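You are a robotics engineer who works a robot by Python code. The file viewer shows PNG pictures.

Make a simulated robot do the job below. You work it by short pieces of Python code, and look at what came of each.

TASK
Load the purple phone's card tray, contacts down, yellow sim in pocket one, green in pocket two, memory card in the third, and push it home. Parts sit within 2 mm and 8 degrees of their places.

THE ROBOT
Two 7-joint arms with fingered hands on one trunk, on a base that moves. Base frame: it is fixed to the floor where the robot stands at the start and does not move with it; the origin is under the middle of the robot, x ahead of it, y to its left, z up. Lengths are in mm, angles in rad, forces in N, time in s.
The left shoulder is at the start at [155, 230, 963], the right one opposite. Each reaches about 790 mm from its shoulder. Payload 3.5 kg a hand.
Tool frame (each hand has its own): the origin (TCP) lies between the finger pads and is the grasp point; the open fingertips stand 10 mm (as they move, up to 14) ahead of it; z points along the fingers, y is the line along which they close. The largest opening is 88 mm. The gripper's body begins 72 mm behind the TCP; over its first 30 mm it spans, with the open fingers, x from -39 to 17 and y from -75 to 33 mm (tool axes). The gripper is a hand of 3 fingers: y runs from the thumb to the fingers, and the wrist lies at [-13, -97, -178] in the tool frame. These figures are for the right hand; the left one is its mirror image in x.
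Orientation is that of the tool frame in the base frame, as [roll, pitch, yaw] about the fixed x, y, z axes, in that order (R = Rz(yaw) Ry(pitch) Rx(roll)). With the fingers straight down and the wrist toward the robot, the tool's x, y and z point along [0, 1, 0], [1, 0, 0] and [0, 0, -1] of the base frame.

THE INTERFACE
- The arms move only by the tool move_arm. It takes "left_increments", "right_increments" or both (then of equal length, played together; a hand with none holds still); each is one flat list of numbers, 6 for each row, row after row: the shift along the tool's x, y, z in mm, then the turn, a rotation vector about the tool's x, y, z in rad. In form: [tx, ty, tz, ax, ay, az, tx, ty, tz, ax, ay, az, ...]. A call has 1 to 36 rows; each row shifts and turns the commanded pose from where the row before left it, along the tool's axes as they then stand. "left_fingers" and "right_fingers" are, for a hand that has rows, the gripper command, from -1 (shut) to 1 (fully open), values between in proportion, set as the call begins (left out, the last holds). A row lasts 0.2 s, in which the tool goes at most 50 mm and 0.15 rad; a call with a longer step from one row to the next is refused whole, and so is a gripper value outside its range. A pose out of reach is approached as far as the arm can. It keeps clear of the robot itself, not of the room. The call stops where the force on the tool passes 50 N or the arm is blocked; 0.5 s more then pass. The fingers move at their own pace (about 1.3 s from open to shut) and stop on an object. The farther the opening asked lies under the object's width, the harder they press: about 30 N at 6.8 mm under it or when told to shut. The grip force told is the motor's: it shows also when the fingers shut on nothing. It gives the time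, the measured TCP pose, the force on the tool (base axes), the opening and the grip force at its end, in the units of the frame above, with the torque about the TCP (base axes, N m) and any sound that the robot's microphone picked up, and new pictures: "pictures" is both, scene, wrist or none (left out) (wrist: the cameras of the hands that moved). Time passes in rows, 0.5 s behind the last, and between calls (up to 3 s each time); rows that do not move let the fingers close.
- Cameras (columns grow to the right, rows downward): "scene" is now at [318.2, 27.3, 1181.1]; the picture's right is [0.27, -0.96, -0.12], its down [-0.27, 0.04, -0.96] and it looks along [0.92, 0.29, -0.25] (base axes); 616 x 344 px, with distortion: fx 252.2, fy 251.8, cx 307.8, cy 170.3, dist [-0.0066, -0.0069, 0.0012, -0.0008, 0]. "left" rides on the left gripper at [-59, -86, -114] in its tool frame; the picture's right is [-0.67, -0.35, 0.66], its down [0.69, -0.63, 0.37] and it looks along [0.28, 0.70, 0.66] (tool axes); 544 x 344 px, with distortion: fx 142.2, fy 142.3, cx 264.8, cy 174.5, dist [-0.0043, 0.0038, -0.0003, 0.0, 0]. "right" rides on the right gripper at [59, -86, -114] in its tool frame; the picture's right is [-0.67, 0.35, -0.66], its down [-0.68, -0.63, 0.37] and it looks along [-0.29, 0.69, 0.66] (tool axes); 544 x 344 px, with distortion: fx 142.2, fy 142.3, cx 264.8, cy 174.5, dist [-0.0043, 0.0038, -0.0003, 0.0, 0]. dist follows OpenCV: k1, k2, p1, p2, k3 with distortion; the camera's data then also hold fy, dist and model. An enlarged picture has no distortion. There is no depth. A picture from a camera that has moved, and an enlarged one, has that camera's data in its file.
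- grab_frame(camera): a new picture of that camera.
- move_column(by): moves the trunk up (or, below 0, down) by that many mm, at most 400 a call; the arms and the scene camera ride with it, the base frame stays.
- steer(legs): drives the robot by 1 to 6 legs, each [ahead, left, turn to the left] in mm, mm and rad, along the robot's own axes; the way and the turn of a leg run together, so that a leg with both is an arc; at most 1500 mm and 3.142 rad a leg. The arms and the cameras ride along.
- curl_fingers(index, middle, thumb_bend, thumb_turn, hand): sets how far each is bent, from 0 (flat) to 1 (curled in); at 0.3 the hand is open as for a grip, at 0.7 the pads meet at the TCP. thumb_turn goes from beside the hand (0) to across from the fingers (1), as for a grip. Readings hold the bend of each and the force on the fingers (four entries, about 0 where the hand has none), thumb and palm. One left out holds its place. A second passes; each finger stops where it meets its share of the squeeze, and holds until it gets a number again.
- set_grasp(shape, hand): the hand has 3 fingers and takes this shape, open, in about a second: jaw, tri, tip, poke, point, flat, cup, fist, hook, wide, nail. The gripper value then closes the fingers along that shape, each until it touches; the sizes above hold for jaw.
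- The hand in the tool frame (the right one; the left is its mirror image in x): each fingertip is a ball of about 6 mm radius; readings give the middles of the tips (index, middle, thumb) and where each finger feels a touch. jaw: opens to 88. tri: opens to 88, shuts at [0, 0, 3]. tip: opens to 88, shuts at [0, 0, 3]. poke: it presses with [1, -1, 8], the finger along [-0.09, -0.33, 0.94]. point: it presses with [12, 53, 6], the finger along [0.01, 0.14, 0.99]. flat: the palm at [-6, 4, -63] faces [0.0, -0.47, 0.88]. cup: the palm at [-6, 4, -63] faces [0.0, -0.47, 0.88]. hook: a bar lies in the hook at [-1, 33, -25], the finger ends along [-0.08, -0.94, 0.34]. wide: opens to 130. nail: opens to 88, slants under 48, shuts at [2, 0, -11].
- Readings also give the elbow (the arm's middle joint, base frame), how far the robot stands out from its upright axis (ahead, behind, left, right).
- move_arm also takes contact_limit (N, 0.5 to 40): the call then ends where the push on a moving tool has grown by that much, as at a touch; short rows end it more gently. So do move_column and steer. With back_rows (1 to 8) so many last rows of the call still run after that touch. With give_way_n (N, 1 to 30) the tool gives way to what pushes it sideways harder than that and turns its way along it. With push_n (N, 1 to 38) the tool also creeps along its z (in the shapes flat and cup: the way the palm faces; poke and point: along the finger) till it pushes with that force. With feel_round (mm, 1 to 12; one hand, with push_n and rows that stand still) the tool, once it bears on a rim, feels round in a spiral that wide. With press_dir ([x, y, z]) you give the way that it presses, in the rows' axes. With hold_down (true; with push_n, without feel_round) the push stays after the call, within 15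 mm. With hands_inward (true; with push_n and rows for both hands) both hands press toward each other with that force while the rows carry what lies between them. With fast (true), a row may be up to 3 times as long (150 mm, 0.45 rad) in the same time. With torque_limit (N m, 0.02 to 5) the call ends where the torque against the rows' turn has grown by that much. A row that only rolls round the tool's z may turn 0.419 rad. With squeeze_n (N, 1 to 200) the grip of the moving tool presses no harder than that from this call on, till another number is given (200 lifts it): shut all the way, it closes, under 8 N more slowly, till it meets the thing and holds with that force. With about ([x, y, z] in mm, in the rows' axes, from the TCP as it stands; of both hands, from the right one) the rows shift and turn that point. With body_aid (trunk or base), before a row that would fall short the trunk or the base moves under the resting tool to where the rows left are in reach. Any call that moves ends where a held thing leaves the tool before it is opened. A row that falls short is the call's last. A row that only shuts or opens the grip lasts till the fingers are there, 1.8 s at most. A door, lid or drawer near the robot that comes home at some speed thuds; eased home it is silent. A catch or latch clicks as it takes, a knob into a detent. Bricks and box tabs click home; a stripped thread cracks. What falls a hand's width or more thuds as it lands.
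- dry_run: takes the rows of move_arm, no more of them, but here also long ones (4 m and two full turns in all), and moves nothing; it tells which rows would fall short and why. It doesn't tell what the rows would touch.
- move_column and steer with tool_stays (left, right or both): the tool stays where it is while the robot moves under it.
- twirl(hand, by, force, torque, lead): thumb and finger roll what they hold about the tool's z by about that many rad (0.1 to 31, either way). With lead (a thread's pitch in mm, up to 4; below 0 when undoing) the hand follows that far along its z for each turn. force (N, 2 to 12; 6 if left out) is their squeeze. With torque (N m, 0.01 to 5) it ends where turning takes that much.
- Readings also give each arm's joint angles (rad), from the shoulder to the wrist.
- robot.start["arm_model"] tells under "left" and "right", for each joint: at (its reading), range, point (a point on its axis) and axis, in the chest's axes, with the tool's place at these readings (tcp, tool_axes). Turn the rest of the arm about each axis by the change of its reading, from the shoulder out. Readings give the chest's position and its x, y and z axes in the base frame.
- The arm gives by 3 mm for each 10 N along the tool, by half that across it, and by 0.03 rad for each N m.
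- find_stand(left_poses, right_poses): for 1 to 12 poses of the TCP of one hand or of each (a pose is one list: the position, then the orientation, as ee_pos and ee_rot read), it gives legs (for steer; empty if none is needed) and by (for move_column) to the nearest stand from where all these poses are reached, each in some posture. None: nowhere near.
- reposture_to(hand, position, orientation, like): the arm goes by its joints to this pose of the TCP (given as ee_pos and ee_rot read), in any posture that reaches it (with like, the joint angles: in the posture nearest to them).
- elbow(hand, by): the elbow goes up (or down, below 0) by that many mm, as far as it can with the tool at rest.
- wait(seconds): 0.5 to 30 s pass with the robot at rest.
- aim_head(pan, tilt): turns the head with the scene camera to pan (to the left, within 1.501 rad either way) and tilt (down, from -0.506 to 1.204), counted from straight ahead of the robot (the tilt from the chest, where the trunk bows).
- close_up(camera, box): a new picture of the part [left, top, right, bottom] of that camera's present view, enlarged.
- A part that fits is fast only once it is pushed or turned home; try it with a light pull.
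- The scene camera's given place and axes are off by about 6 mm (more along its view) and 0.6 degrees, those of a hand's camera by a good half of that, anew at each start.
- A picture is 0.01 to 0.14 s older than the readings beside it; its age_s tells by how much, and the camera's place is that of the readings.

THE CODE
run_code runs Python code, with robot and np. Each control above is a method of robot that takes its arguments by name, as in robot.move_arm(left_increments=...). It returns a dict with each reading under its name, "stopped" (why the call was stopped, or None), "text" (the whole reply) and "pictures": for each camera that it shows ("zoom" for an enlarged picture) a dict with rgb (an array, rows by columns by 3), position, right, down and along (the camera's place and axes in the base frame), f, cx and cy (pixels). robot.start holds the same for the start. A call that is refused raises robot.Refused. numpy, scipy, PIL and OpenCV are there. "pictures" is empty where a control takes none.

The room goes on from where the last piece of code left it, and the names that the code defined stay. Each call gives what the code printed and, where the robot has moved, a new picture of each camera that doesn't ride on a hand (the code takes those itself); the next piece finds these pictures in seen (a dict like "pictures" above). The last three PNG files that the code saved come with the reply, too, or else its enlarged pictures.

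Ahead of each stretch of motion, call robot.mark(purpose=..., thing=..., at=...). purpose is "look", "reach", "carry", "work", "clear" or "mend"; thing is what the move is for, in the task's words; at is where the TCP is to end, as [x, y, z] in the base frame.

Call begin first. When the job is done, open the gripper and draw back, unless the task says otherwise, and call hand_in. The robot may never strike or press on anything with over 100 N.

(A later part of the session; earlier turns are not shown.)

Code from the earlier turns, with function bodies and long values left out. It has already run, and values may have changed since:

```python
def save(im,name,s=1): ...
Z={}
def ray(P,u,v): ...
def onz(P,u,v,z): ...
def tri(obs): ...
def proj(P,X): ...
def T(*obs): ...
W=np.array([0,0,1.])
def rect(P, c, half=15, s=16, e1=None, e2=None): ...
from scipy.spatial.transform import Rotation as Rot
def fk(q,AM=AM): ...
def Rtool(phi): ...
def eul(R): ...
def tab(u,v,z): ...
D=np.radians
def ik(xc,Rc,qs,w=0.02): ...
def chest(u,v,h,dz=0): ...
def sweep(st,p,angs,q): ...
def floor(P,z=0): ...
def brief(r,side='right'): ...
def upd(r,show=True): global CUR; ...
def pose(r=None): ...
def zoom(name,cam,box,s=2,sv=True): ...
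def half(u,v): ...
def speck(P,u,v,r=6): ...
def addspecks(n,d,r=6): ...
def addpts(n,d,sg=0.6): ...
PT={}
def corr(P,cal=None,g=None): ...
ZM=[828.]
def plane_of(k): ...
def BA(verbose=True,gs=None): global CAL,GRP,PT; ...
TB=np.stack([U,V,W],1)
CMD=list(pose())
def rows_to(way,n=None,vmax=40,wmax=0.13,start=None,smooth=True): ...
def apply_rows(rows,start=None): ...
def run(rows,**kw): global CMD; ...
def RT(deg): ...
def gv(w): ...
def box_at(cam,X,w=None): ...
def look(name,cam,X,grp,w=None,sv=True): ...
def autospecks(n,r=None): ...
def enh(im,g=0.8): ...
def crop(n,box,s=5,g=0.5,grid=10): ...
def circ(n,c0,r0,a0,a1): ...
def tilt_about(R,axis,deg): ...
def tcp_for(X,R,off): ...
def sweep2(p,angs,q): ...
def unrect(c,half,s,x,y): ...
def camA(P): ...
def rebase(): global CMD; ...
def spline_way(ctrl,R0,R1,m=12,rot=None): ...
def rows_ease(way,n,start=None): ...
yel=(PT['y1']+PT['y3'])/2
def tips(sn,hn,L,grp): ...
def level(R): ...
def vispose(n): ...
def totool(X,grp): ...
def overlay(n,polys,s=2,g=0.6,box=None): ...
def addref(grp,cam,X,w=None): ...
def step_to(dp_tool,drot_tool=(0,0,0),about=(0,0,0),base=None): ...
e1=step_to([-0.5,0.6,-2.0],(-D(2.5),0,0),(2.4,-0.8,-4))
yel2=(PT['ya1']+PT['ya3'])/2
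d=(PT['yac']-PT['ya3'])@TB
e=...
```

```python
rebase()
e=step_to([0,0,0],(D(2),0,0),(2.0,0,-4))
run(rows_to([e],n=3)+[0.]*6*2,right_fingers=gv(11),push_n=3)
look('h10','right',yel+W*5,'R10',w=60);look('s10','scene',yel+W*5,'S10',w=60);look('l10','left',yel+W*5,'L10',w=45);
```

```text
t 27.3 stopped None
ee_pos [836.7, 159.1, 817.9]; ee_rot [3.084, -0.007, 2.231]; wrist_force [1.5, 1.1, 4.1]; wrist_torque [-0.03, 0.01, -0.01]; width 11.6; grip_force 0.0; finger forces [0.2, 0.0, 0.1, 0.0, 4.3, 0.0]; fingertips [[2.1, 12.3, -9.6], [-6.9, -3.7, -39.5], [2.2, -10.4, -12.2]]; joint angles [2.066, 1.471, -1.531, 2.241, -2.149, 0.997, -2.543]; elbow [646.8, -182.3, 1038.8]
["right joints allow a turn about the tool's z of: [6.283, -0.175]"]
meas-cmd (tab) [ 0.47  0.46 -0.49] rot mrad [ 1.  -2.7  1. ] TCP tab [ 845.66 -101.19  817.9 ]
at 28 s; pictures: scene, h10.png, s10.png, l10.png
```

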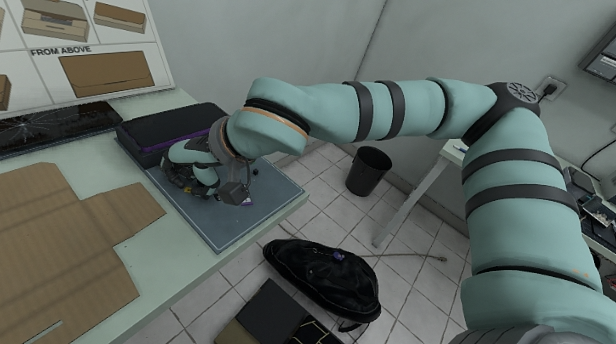

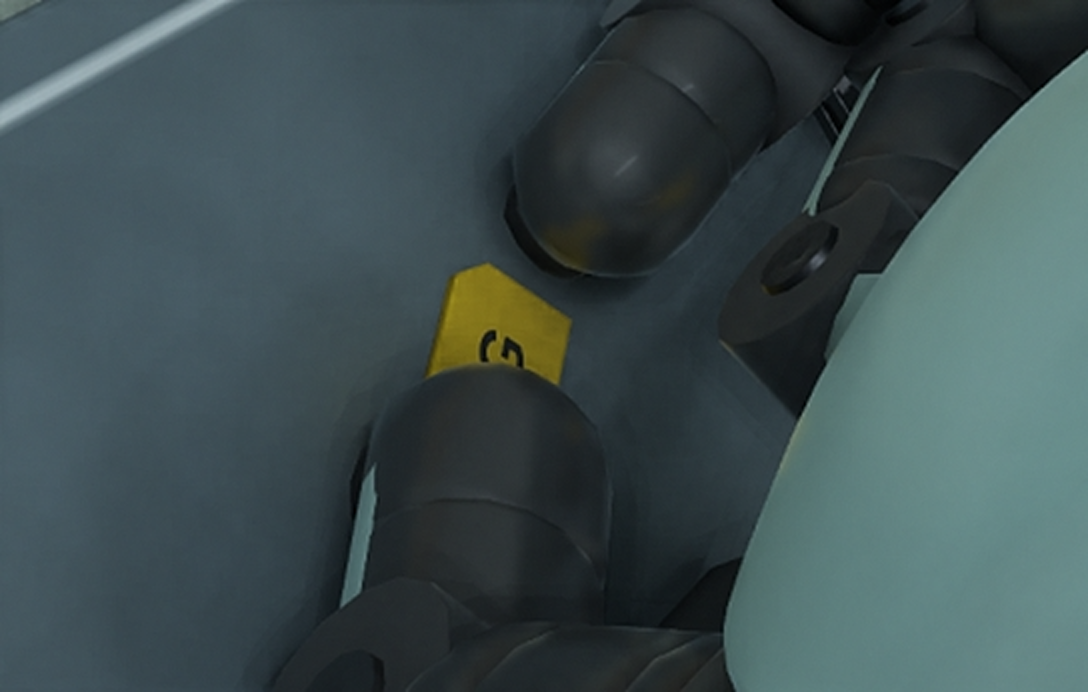

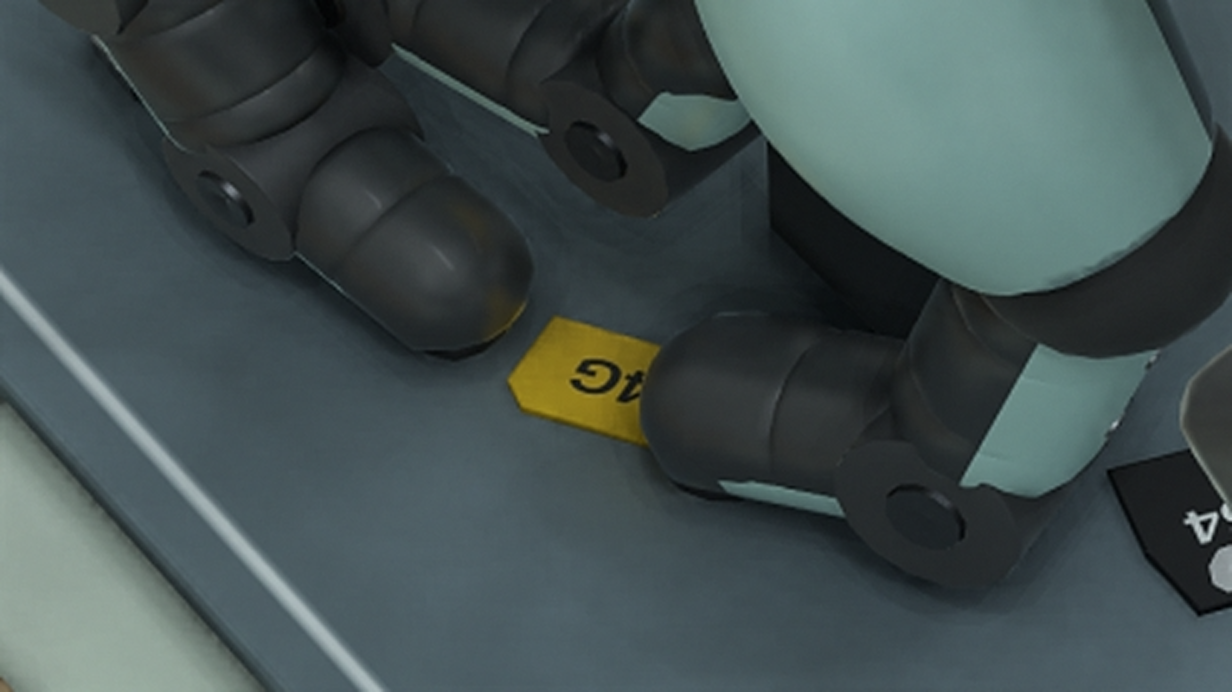

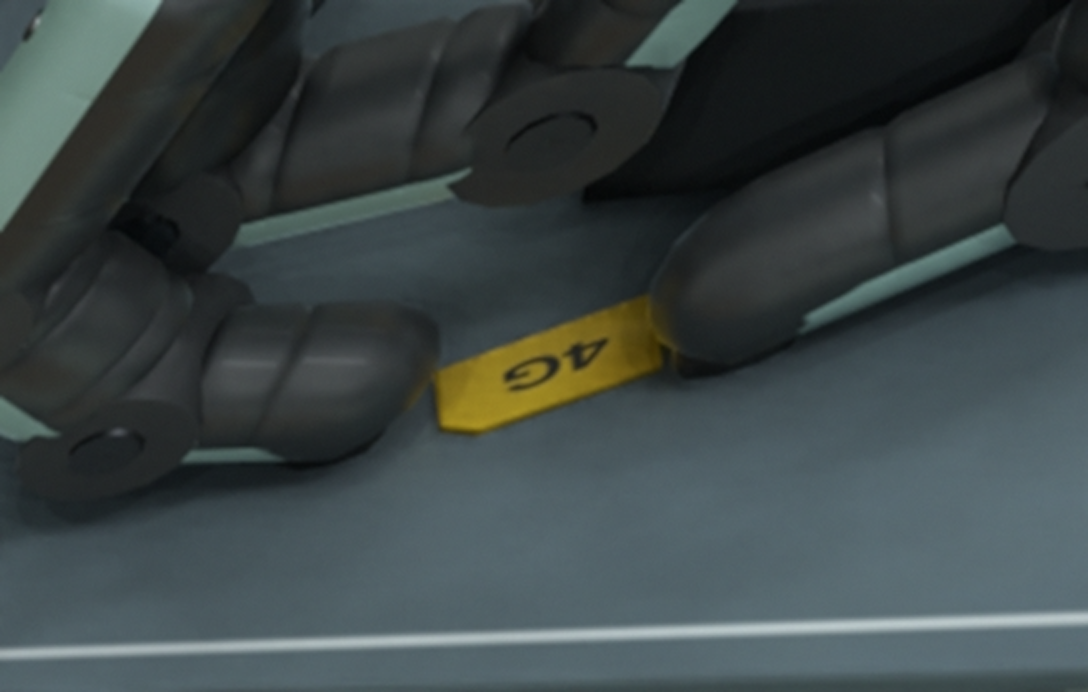

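```python
addref('R10','right',tab(800,-150,823));addref('R10','right',tab(770,-130,823));addref('S10','scene',tab(800,-180,823));addref('L10','left',tab(780,-130,823))
addpts('s10',dict(m4=(1201,613),m1=(1108,469),ya1=(556,318),yac=(522,408),yad=(508,381)))
addpts('h10',dict(ya1=(572,320),yac=(455,274),yad=(488,263)))
addpts('l10',dict(ya1=(435,372),ya3=(664,366),yac=(478,430),yad=(440,426)),1.0)
BA(False);print(ZM)
p,R=vispose('h10');print((p@TB).round(2),(pose()[0]@TB).round(2))
for k,o in dict(idxJ=[('s10',226,196),('l10',106,451)],thbJ=[('s10',926,516),('h10',343,706)],midJ=[('s10',595,152),('l10',552,139),('h10',801,257)]).items():
    x,e=tri([(corr(Z[n]),*half(u,v)) for n,u,v in o]);print(k,totool(x,'R10').round(2),e,(x@TB).round(2))
save(np.hstack([crop('h10',(235,70,335,170),7,0.5),crop('s10',(180,100,280,200),7,0.5)]),'c1.png')
save(np.hstack([crop('l10',(130,170,230,250),7,0.5),crop('l10',(310,130,410,210),7,0.5)]),'c2.png')
```

```text
ref54 [('spC', np.float64(-1.0), np.float64(6.6))]
ref55 [('spF', np.float64(-5.0), np.float64(11.5))]
ref56 [('spE', np.float64(0.1), np.float64(0.1)), ('spG', np.float64(-0.0), np.float64(0.2))]
ref57 [('spC', np.float64(-0.3), np.float64(-1.0)), ('spF', np.float64(0.3), np.float64(-1.5))]
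[np.float64(822.1960387554352)]
[ 845.35 -100.95  817.68] [ 845.66 -101.19  817.9 ]
idxJ [  6.88  26.21 -13.12] [0.09, 0.09] [866.85 -85.79 832.32]
thbJ [  6.7  -30.59 -17.25] [0.08, 0.08] [ 813.5  -105.68  833.22]
midJ [ -1.94   2.85 -25.75] [0.1, 0.09, 0.07] [ 847.39 -102.47  843.53]
at 28 s; pictures: c1.png, c2.png
```

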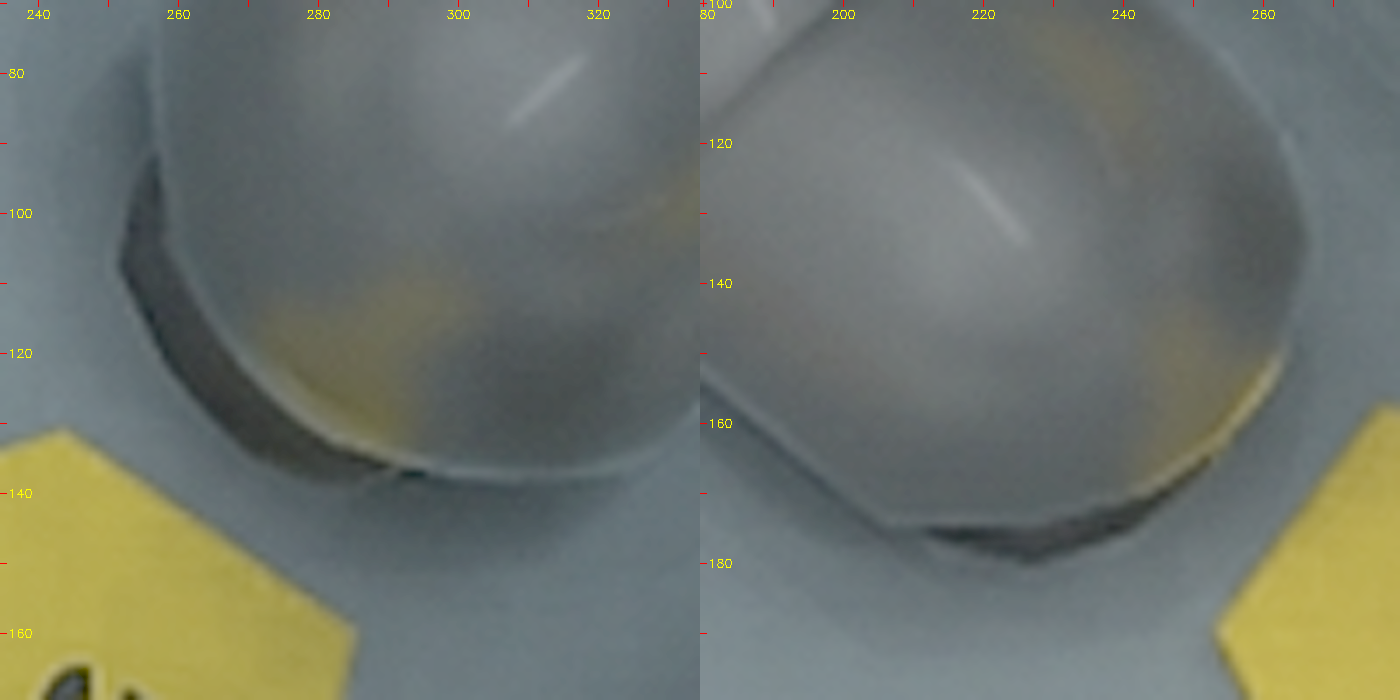

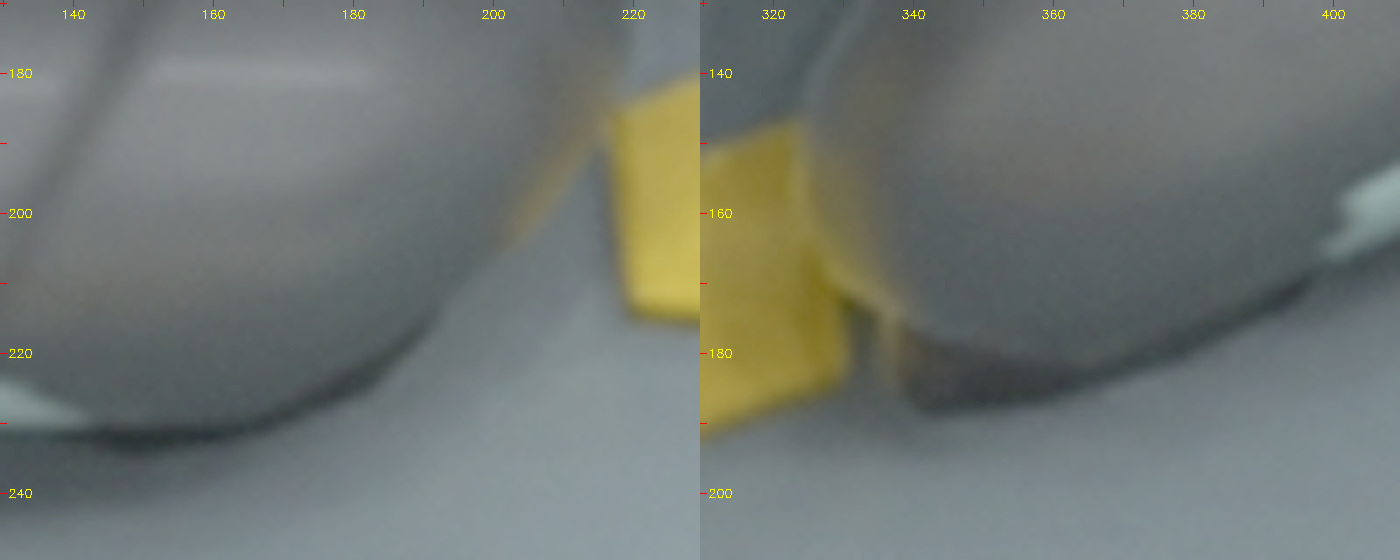

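```python
rebase()
e=step_to([0,0,0],(D(1.2),0,0),(2.0,-8,-4))
run(rows_to([e],n=2)+[0.]*6*2,push_n=4.5)
ff=CUR['right_finger forces']
if ff[0]>0.6:
    rebase()
    run([0.]*6*4,right_fingers=-1,squeeze_n=4,push_n=4)
look('h11','right',yel+W*5,'R11',w=60);look('s11','scene',yel+W*5,'S11',w=60);look('l11','left',yel+W*5,'L11',w=45);
```

```text
t 28.5 stopped None
ee_pos [837.7, 158.0, 817.2]; ee_rot [3.112, -0.008, 2.232]; wrist_force [0.4, 0.3, 4.2]; wrist_torque [-0.02, 0.04, -0.02]; width 11.8; grip_force 0.0; finger forces [0.2, 0.0, 0.0, 0.0, 4.0, 0.1]; fingertips [[2.0, 11.0, -10.3], [-6.9, -3.7, -39.5], [1.5, -11.4, -11.1]]; joint angles [2.077, 1.457, -1.534, 2.222, -2.115, 1.019, -2.576]; elbow [652.6, -176.1, 1042.1]
["right joints allow a turn about the tool's z of: [6.283, -0.175]"]
meas-cmd (tab) [ 0.69 -1.33 -0.53] rot mrad [-1.5  7.   1.1] TCP tab [ 846.28 -102.54  817.2 ]
at 29 s; pictures: scene, h11.png, s11.png, l11.png
```

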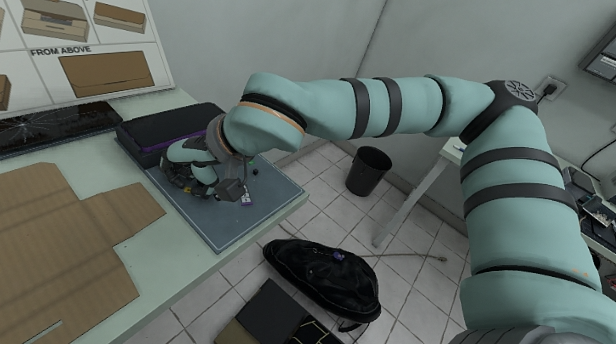

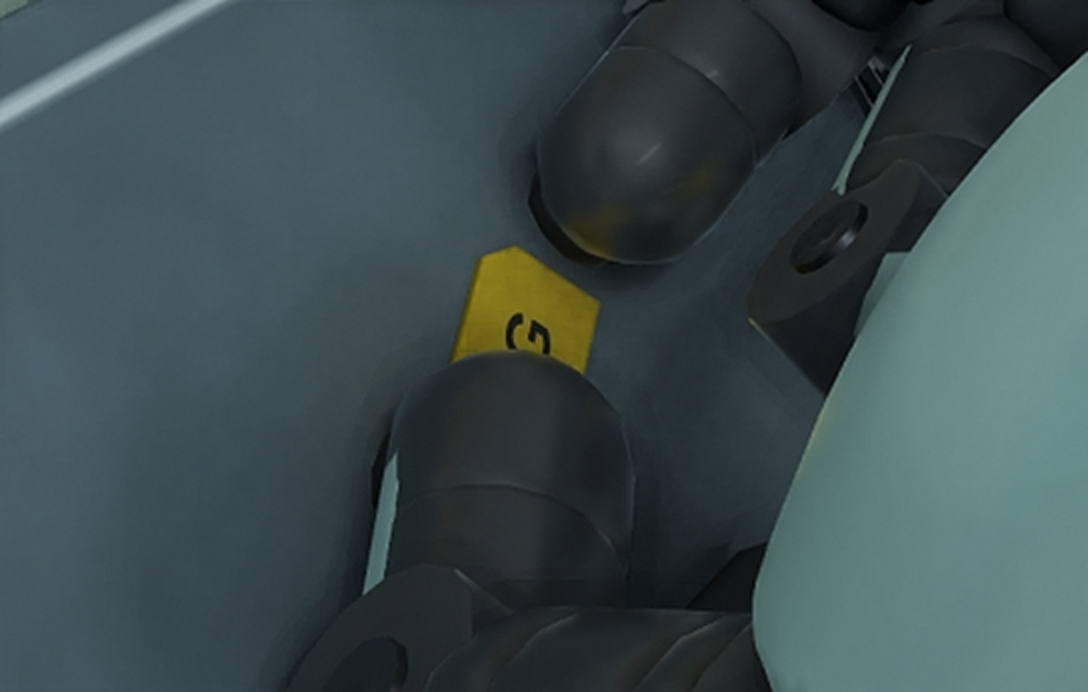

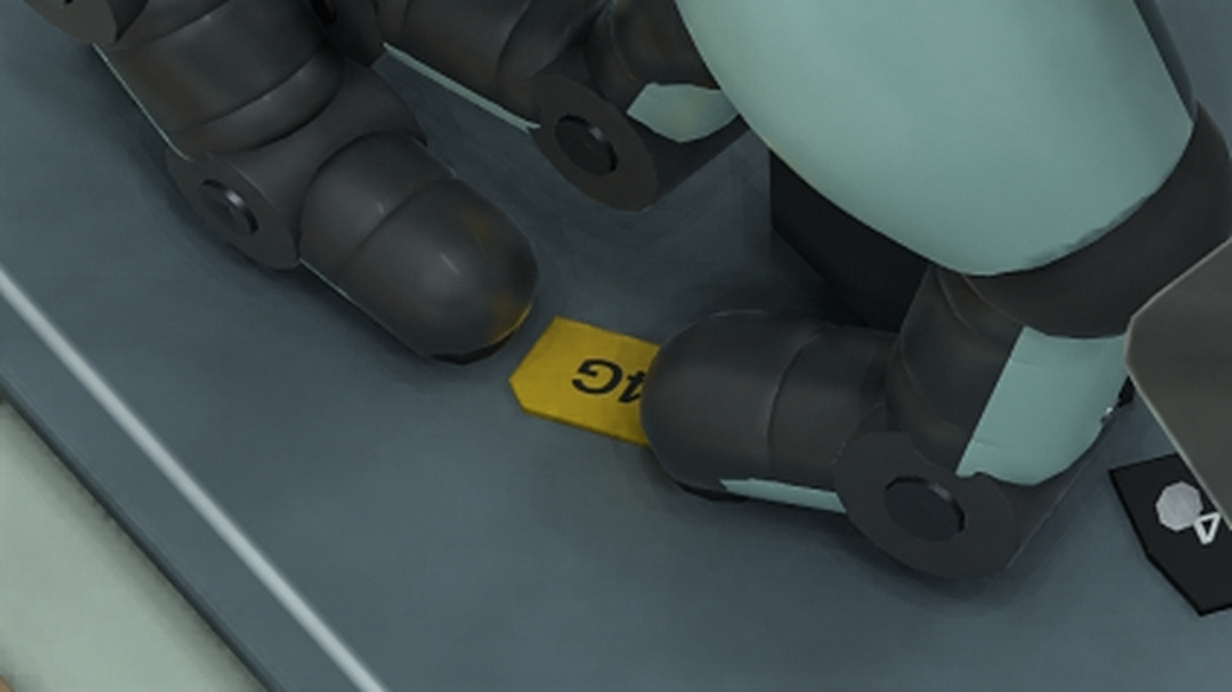

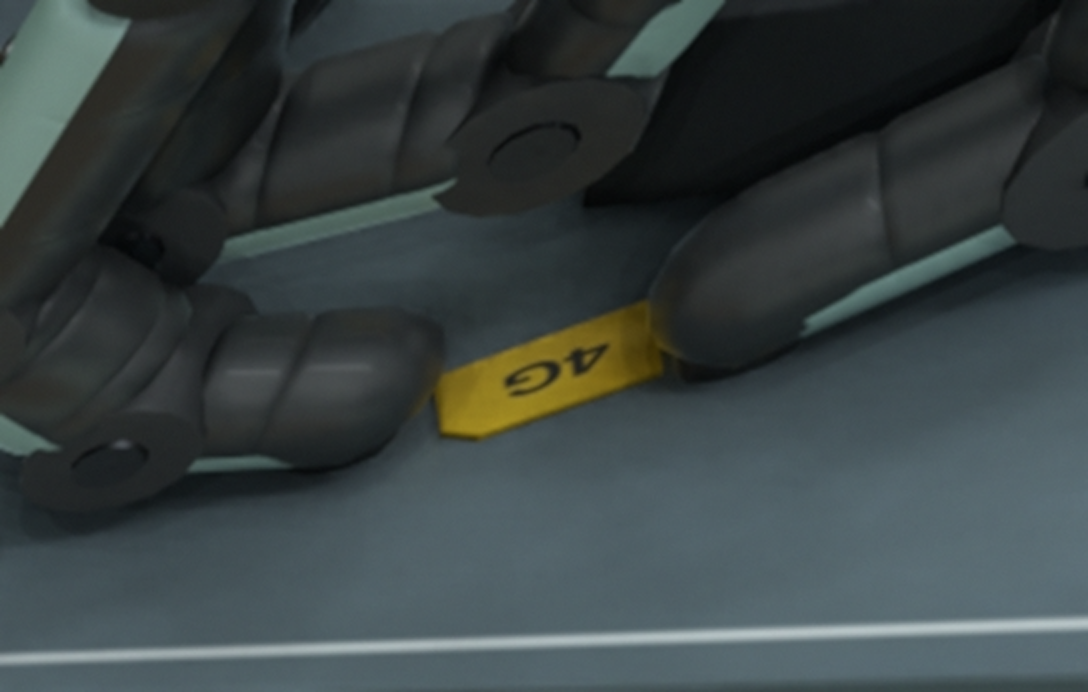

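```python
rebase()
run([0.]*6*3,right_fingers=-1,squeeze_n=4,push_n=4)
look('h12','right',yel+W*5,'R12',w=60);look('s12','scene',yel+W*5,'S12',w=60);look('l12','left',yel+W*5,'L12',w=45);
```

```text
t 29.6 stopped None
ee_pos [836.1, 159.8, 817.7]; ee_rot [3.111, -0.008, 2.229]; wrist_force [-1.6, -0.2, 2.2]; wrist_torque [-0.02, -0.04, 0.01]; width 3.8; grip_force 3.8; finger forces [0.8, 0.0, 0.1, 0.0, 1.4, 0.0]; fingertips [[3.2, 3.8, -12.7], [-7.1, -2.3, -40.3], [1.7, -9.9, -12.6]]; joint angles [2.075, 1.459, -1.534, 2.224, -2.119, 1.019, -2.574]; elbow [651.7, -176.6, 1037.5]
["right joints allow a turn about the tool's z of: [6.283, -0.175]"]
meas-cmd (tab) [-0.98  2.2   0.5 ] rot mrad [ 0.3 -0.9 -3. ] TCP tab [ 845.3  -100.34  817.7 ]
at 30 s; pictures: scene, h12.png, s12.png, l12.png
```

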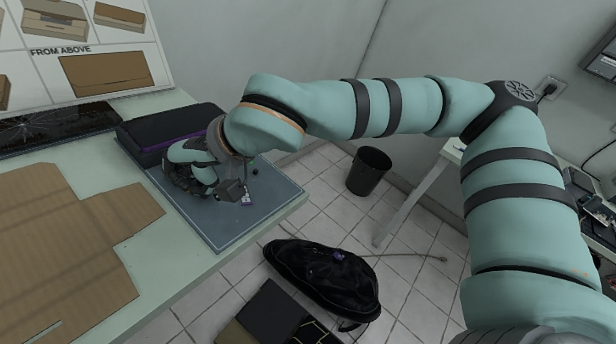

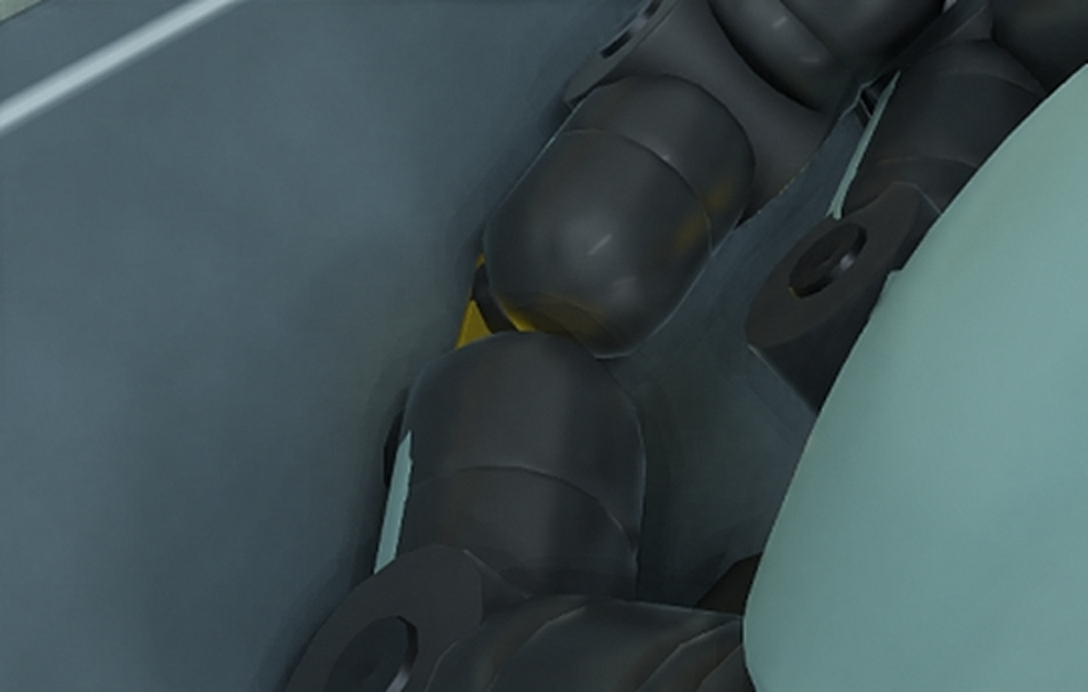

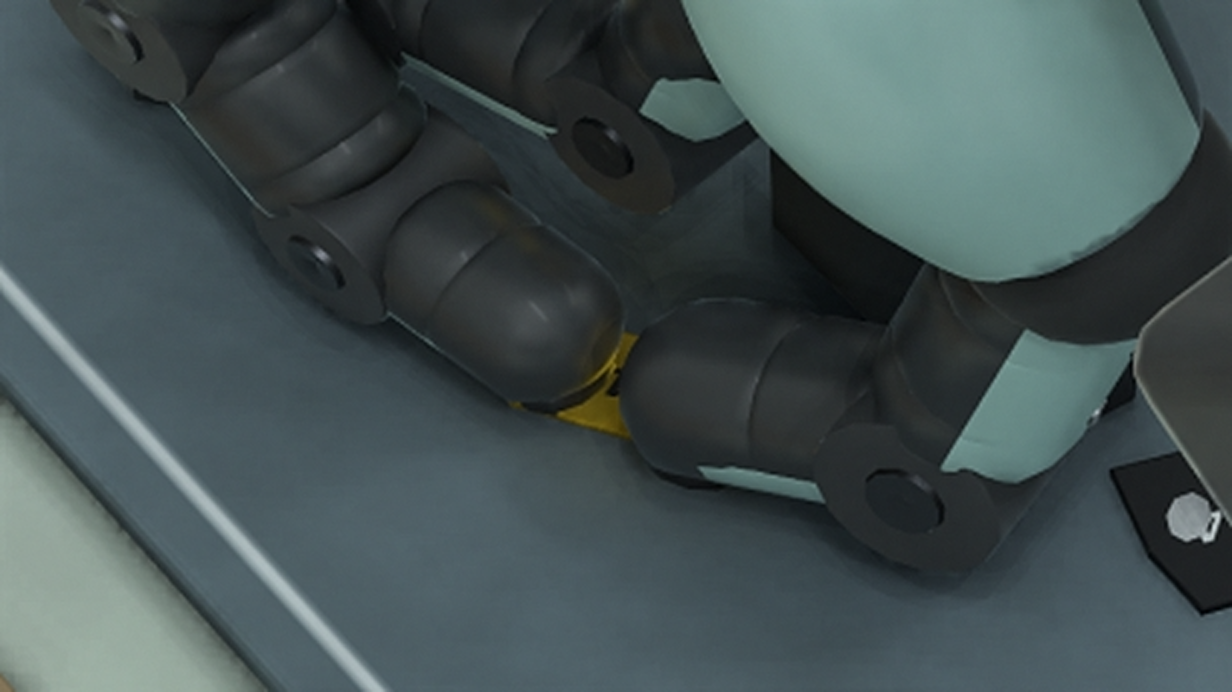

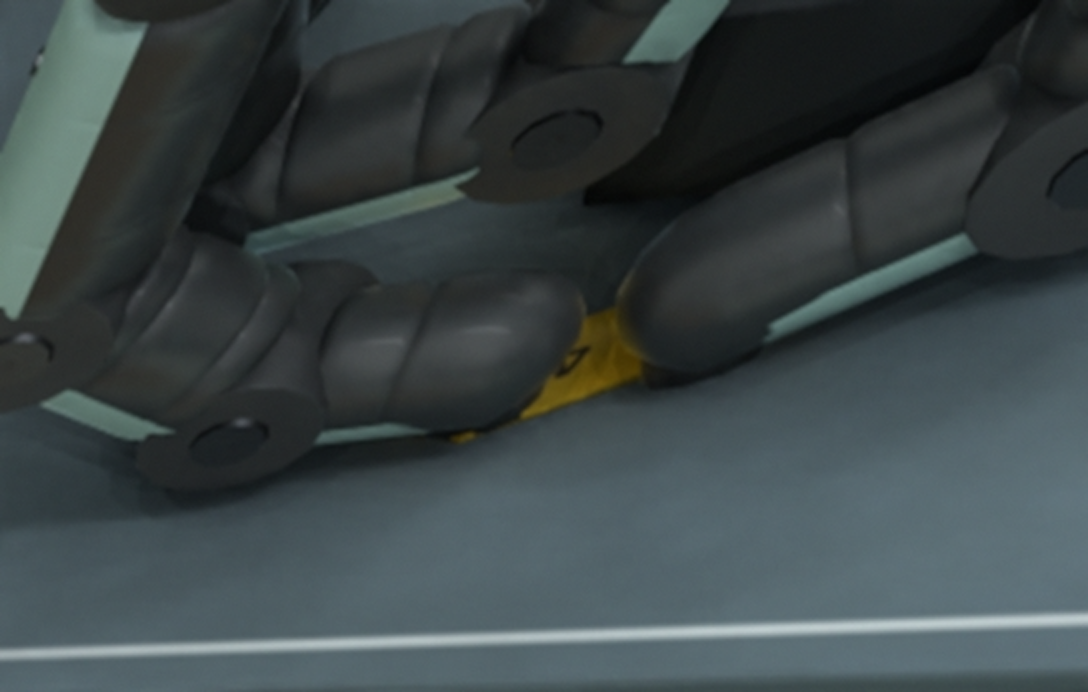

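```python
rebase()
run([0.]*6*4,right_fingers=gv(13),push_n=3)
def looks(i,X,w=60,wl=45,left=True):
    look(f'h{i}','right',X,f'R{i}',w=w);look(f's{i}','scene',X,f'S{i}',w=w)
    if left: look(f'l{i}','left',X,f'L{i}',w=wl)
looks(13,yel+W*5)
```

```text
t 31.5 stopped None
ee_pos [836.0, 159.8, 817.5]; ee_rot [3.111, -0.008, 2.229]; wrist_force [-0.5, 0.5, 0.6]; wrist_torque [-0.06, 0.03, -0.03]; width 13.7; grip_force 0.1; finger forces [0.3, 0.0, 0.0, 0.0, 1.2, 0.0]; fingertips [[2.0, 11.6, -10.2], [-7.0, -2.9, -44.2], [2.7, -10.9, -12.8]]; joint angles [2.075, 1.459, -1.534, 2.225, -2.121, 1.019, -2.573]; elbow [651.7, -176.6, 1037.5]
["right joints allow a turn about the tool's z of: [6.283, -0.175]"]
meas-cmd (tab) [-0.1   0.03 -0.2 ] rot mrad [0. 0. 0.] TCP tab [ 845.2  -100.31  817.5 ]
at 32 s; pictures: scene, h13.png, s13.png, l13.png
```

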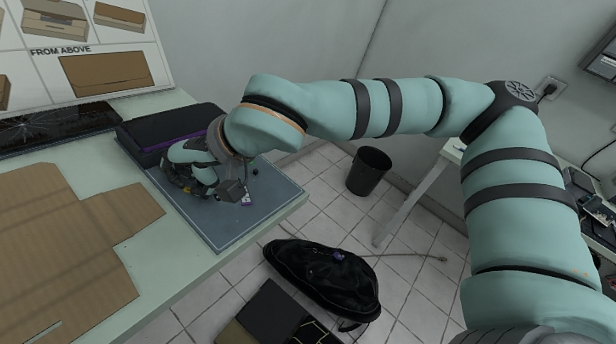

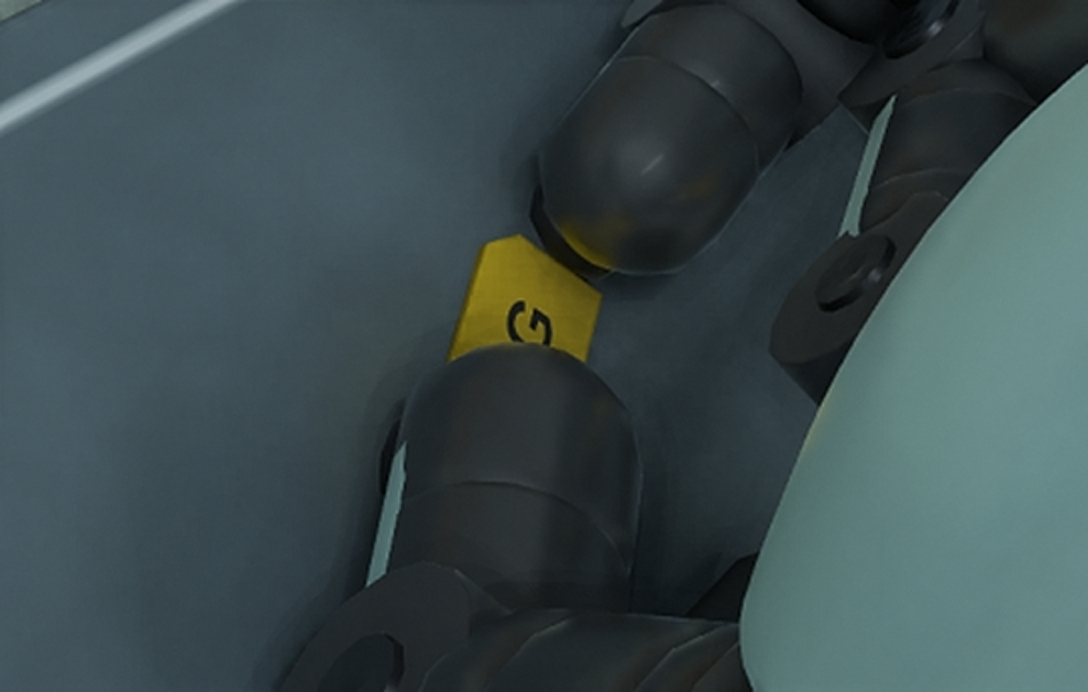

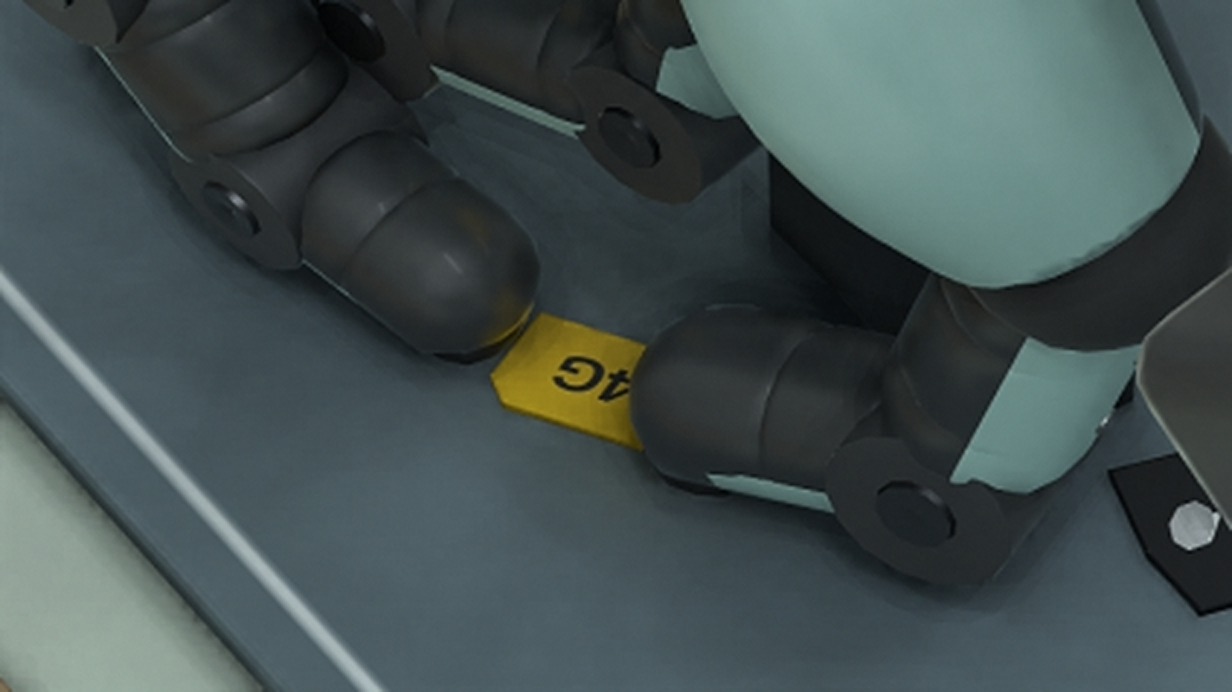

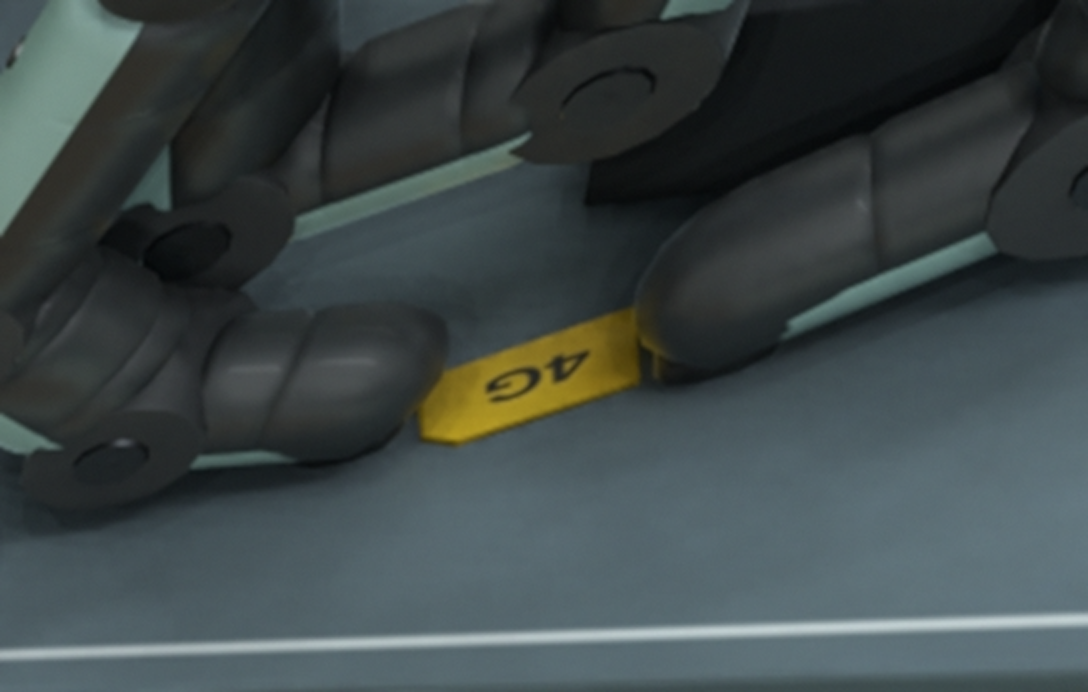

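```python
rebase()
run([0.]*6*4,push_n=4)
rebase()
run([0.]*6*3,right_fingers=gv(9))
looks(14,yel+W*5)
```

```text
t 32.6 stopped None
ee_pos [836.0, 160.3, 818.7]; ee_rot [3.112, -0.007, 2.232]; wrist_force [1.4, 0.6, 3.6]; wrist_torque [0.01, 0.02, -0.04]; width 14.9; grip_force 0.1; finger forces [0.3, 0.0, 0.0, 0.0, 3.4, 0.0]; fingertips [[2.2, 13.7, -10.9], [-6.7, -2.6, -39.8], [1.4, -13.7, -11.8]]; joint angles [2.077, 1.459, -1.534, 2.224, -2.117, 1.019, -2.576]; elbow [650.5, -176.9, 1037.7]
["right joints allow a turn about the tool's z of: [6.283, -0.175]"]
meas-cmd (tab) [0.15 0.48 1.2 ] rot mrad [-1.3  0.6  3. ] TCP tab [845.36 -99.83 818.7 ]
t 33.6 stopped None
ee_pos [835.7, 159.5, 818.3]; ee_rot [3.111, -0.007, 2.231]; wrist_force [-0.1, -0.5, 0.8]; wrist_torque [-0.02, 0.0, -0.02]; width 11.8; grip_force 2.8; finger forces [0.3, 0.1, 0.0, 0.0, 2.5, 0.0]; fingertips [[2.8, 10.5, -12.3], [-7.5, -3.0, -45.3], [1.6, -10.5, -12.6]]; joint angles [2.073, 1.461, -1.534, 2.225, -2.119, 1.018, -2.574]; elbow [652.8, -177.5, 1038.6]
["right joints allow a turn about the tool's z of: [6.283, -0.175]"]
meas-cmd (tab) [-0.53 -0.67 -0.4 ] rot mrad [ 0.3 -0.9 -1. ] TCP tab [ 844.83 -100.51  818.3 ]
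at 34 s; pictures: scene, h14.png, s14.png, l14.png
```

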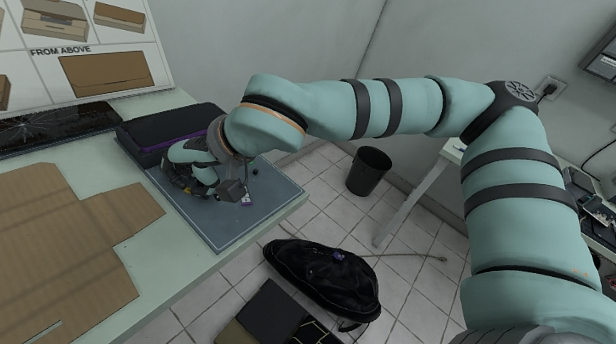

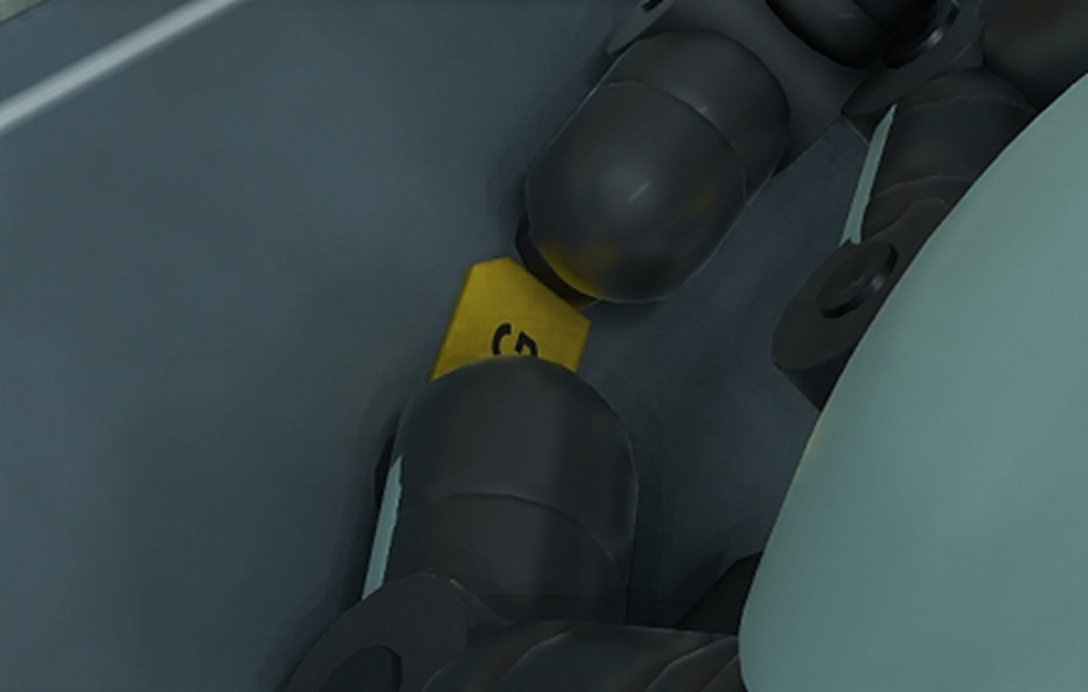

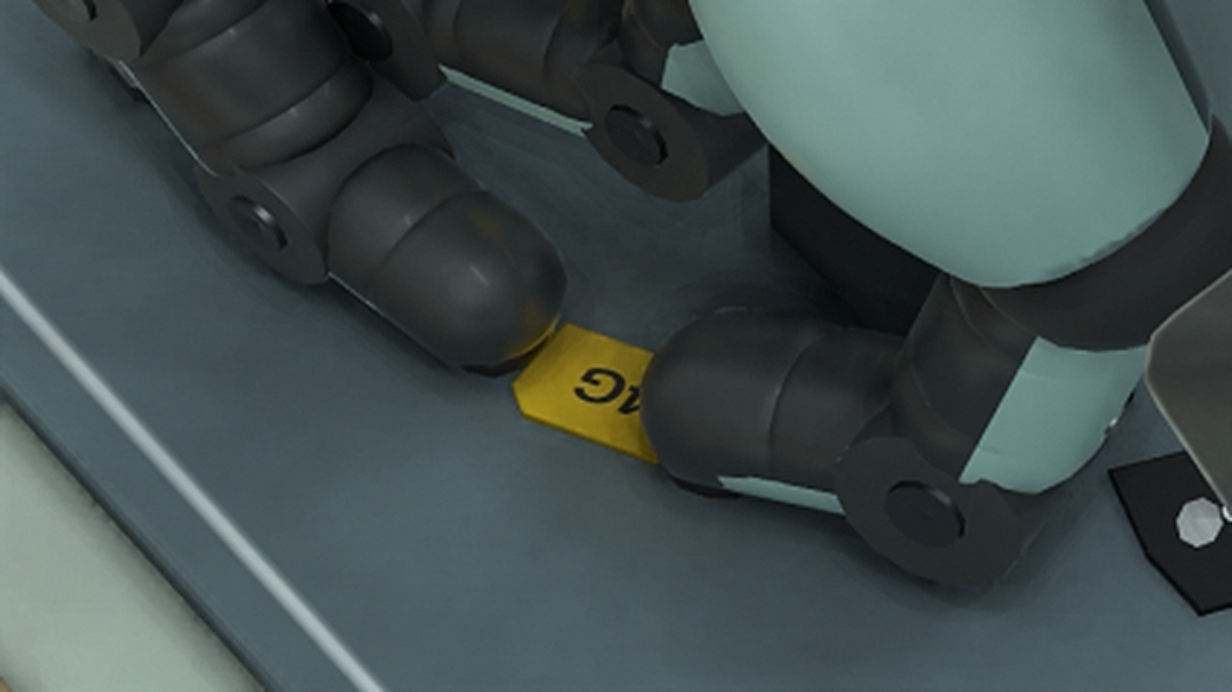

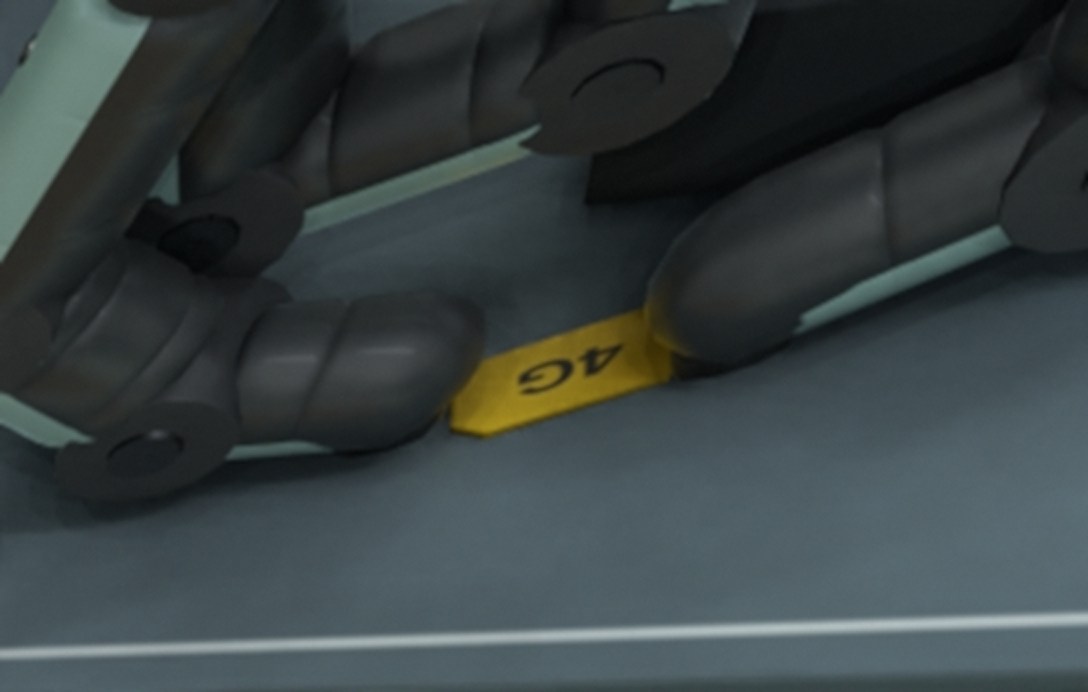

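```python
rebase()
robot.mark(purpose='carry',thing='yellow sim',at=[float(a) for a in CMD[0]+W*7])
run([0,0,-1,0,0,0]*3+[0,0,-2,0,0,0]*2)
looks(15,yel+W*8)
```

```text
t 34.9 stopped stopped in row 5 (right hand): the held thing left the tool; the commanded pose is now the measured one
ee_pos [837.1, 160.2, 819.7]; ee_rot [3.109, -0.006, 2.23]; wrist_force [0.3, 0.3, 0.6]; wrist_torque [0.01, -0.02, -0.01]; width 9.6; grip_force 0.1; finger forces [0.0, 0.1, 0.0, 0.1, 0.9, 0.1]; fingertips [[2.5, 10.3, -9.7], [-8.3, -4.6, -40.4], [1.7, -12.1, -10.8]]; joint angles [2.077, 1.461, -1.531, 2.225, -2.117, 1.023, -2.574]; elbow [653.6, -177.2, 1039.6]
["right joints allow a turn about the tool's z of: [6.283, -0.175]", 'stopped in row 5 (right hand): the held thing left the tool; the commanded pose is now the measured one']
meas-cmd (tab) [ 1.73  0.36 -5.6 ] rot mrad [-0.2 -2.2 -1. ] TCP tab [ 846.37 -100.26  819.7 ]
at 35 s; pictures: scene, h15.png, s15.png, l15.png
```

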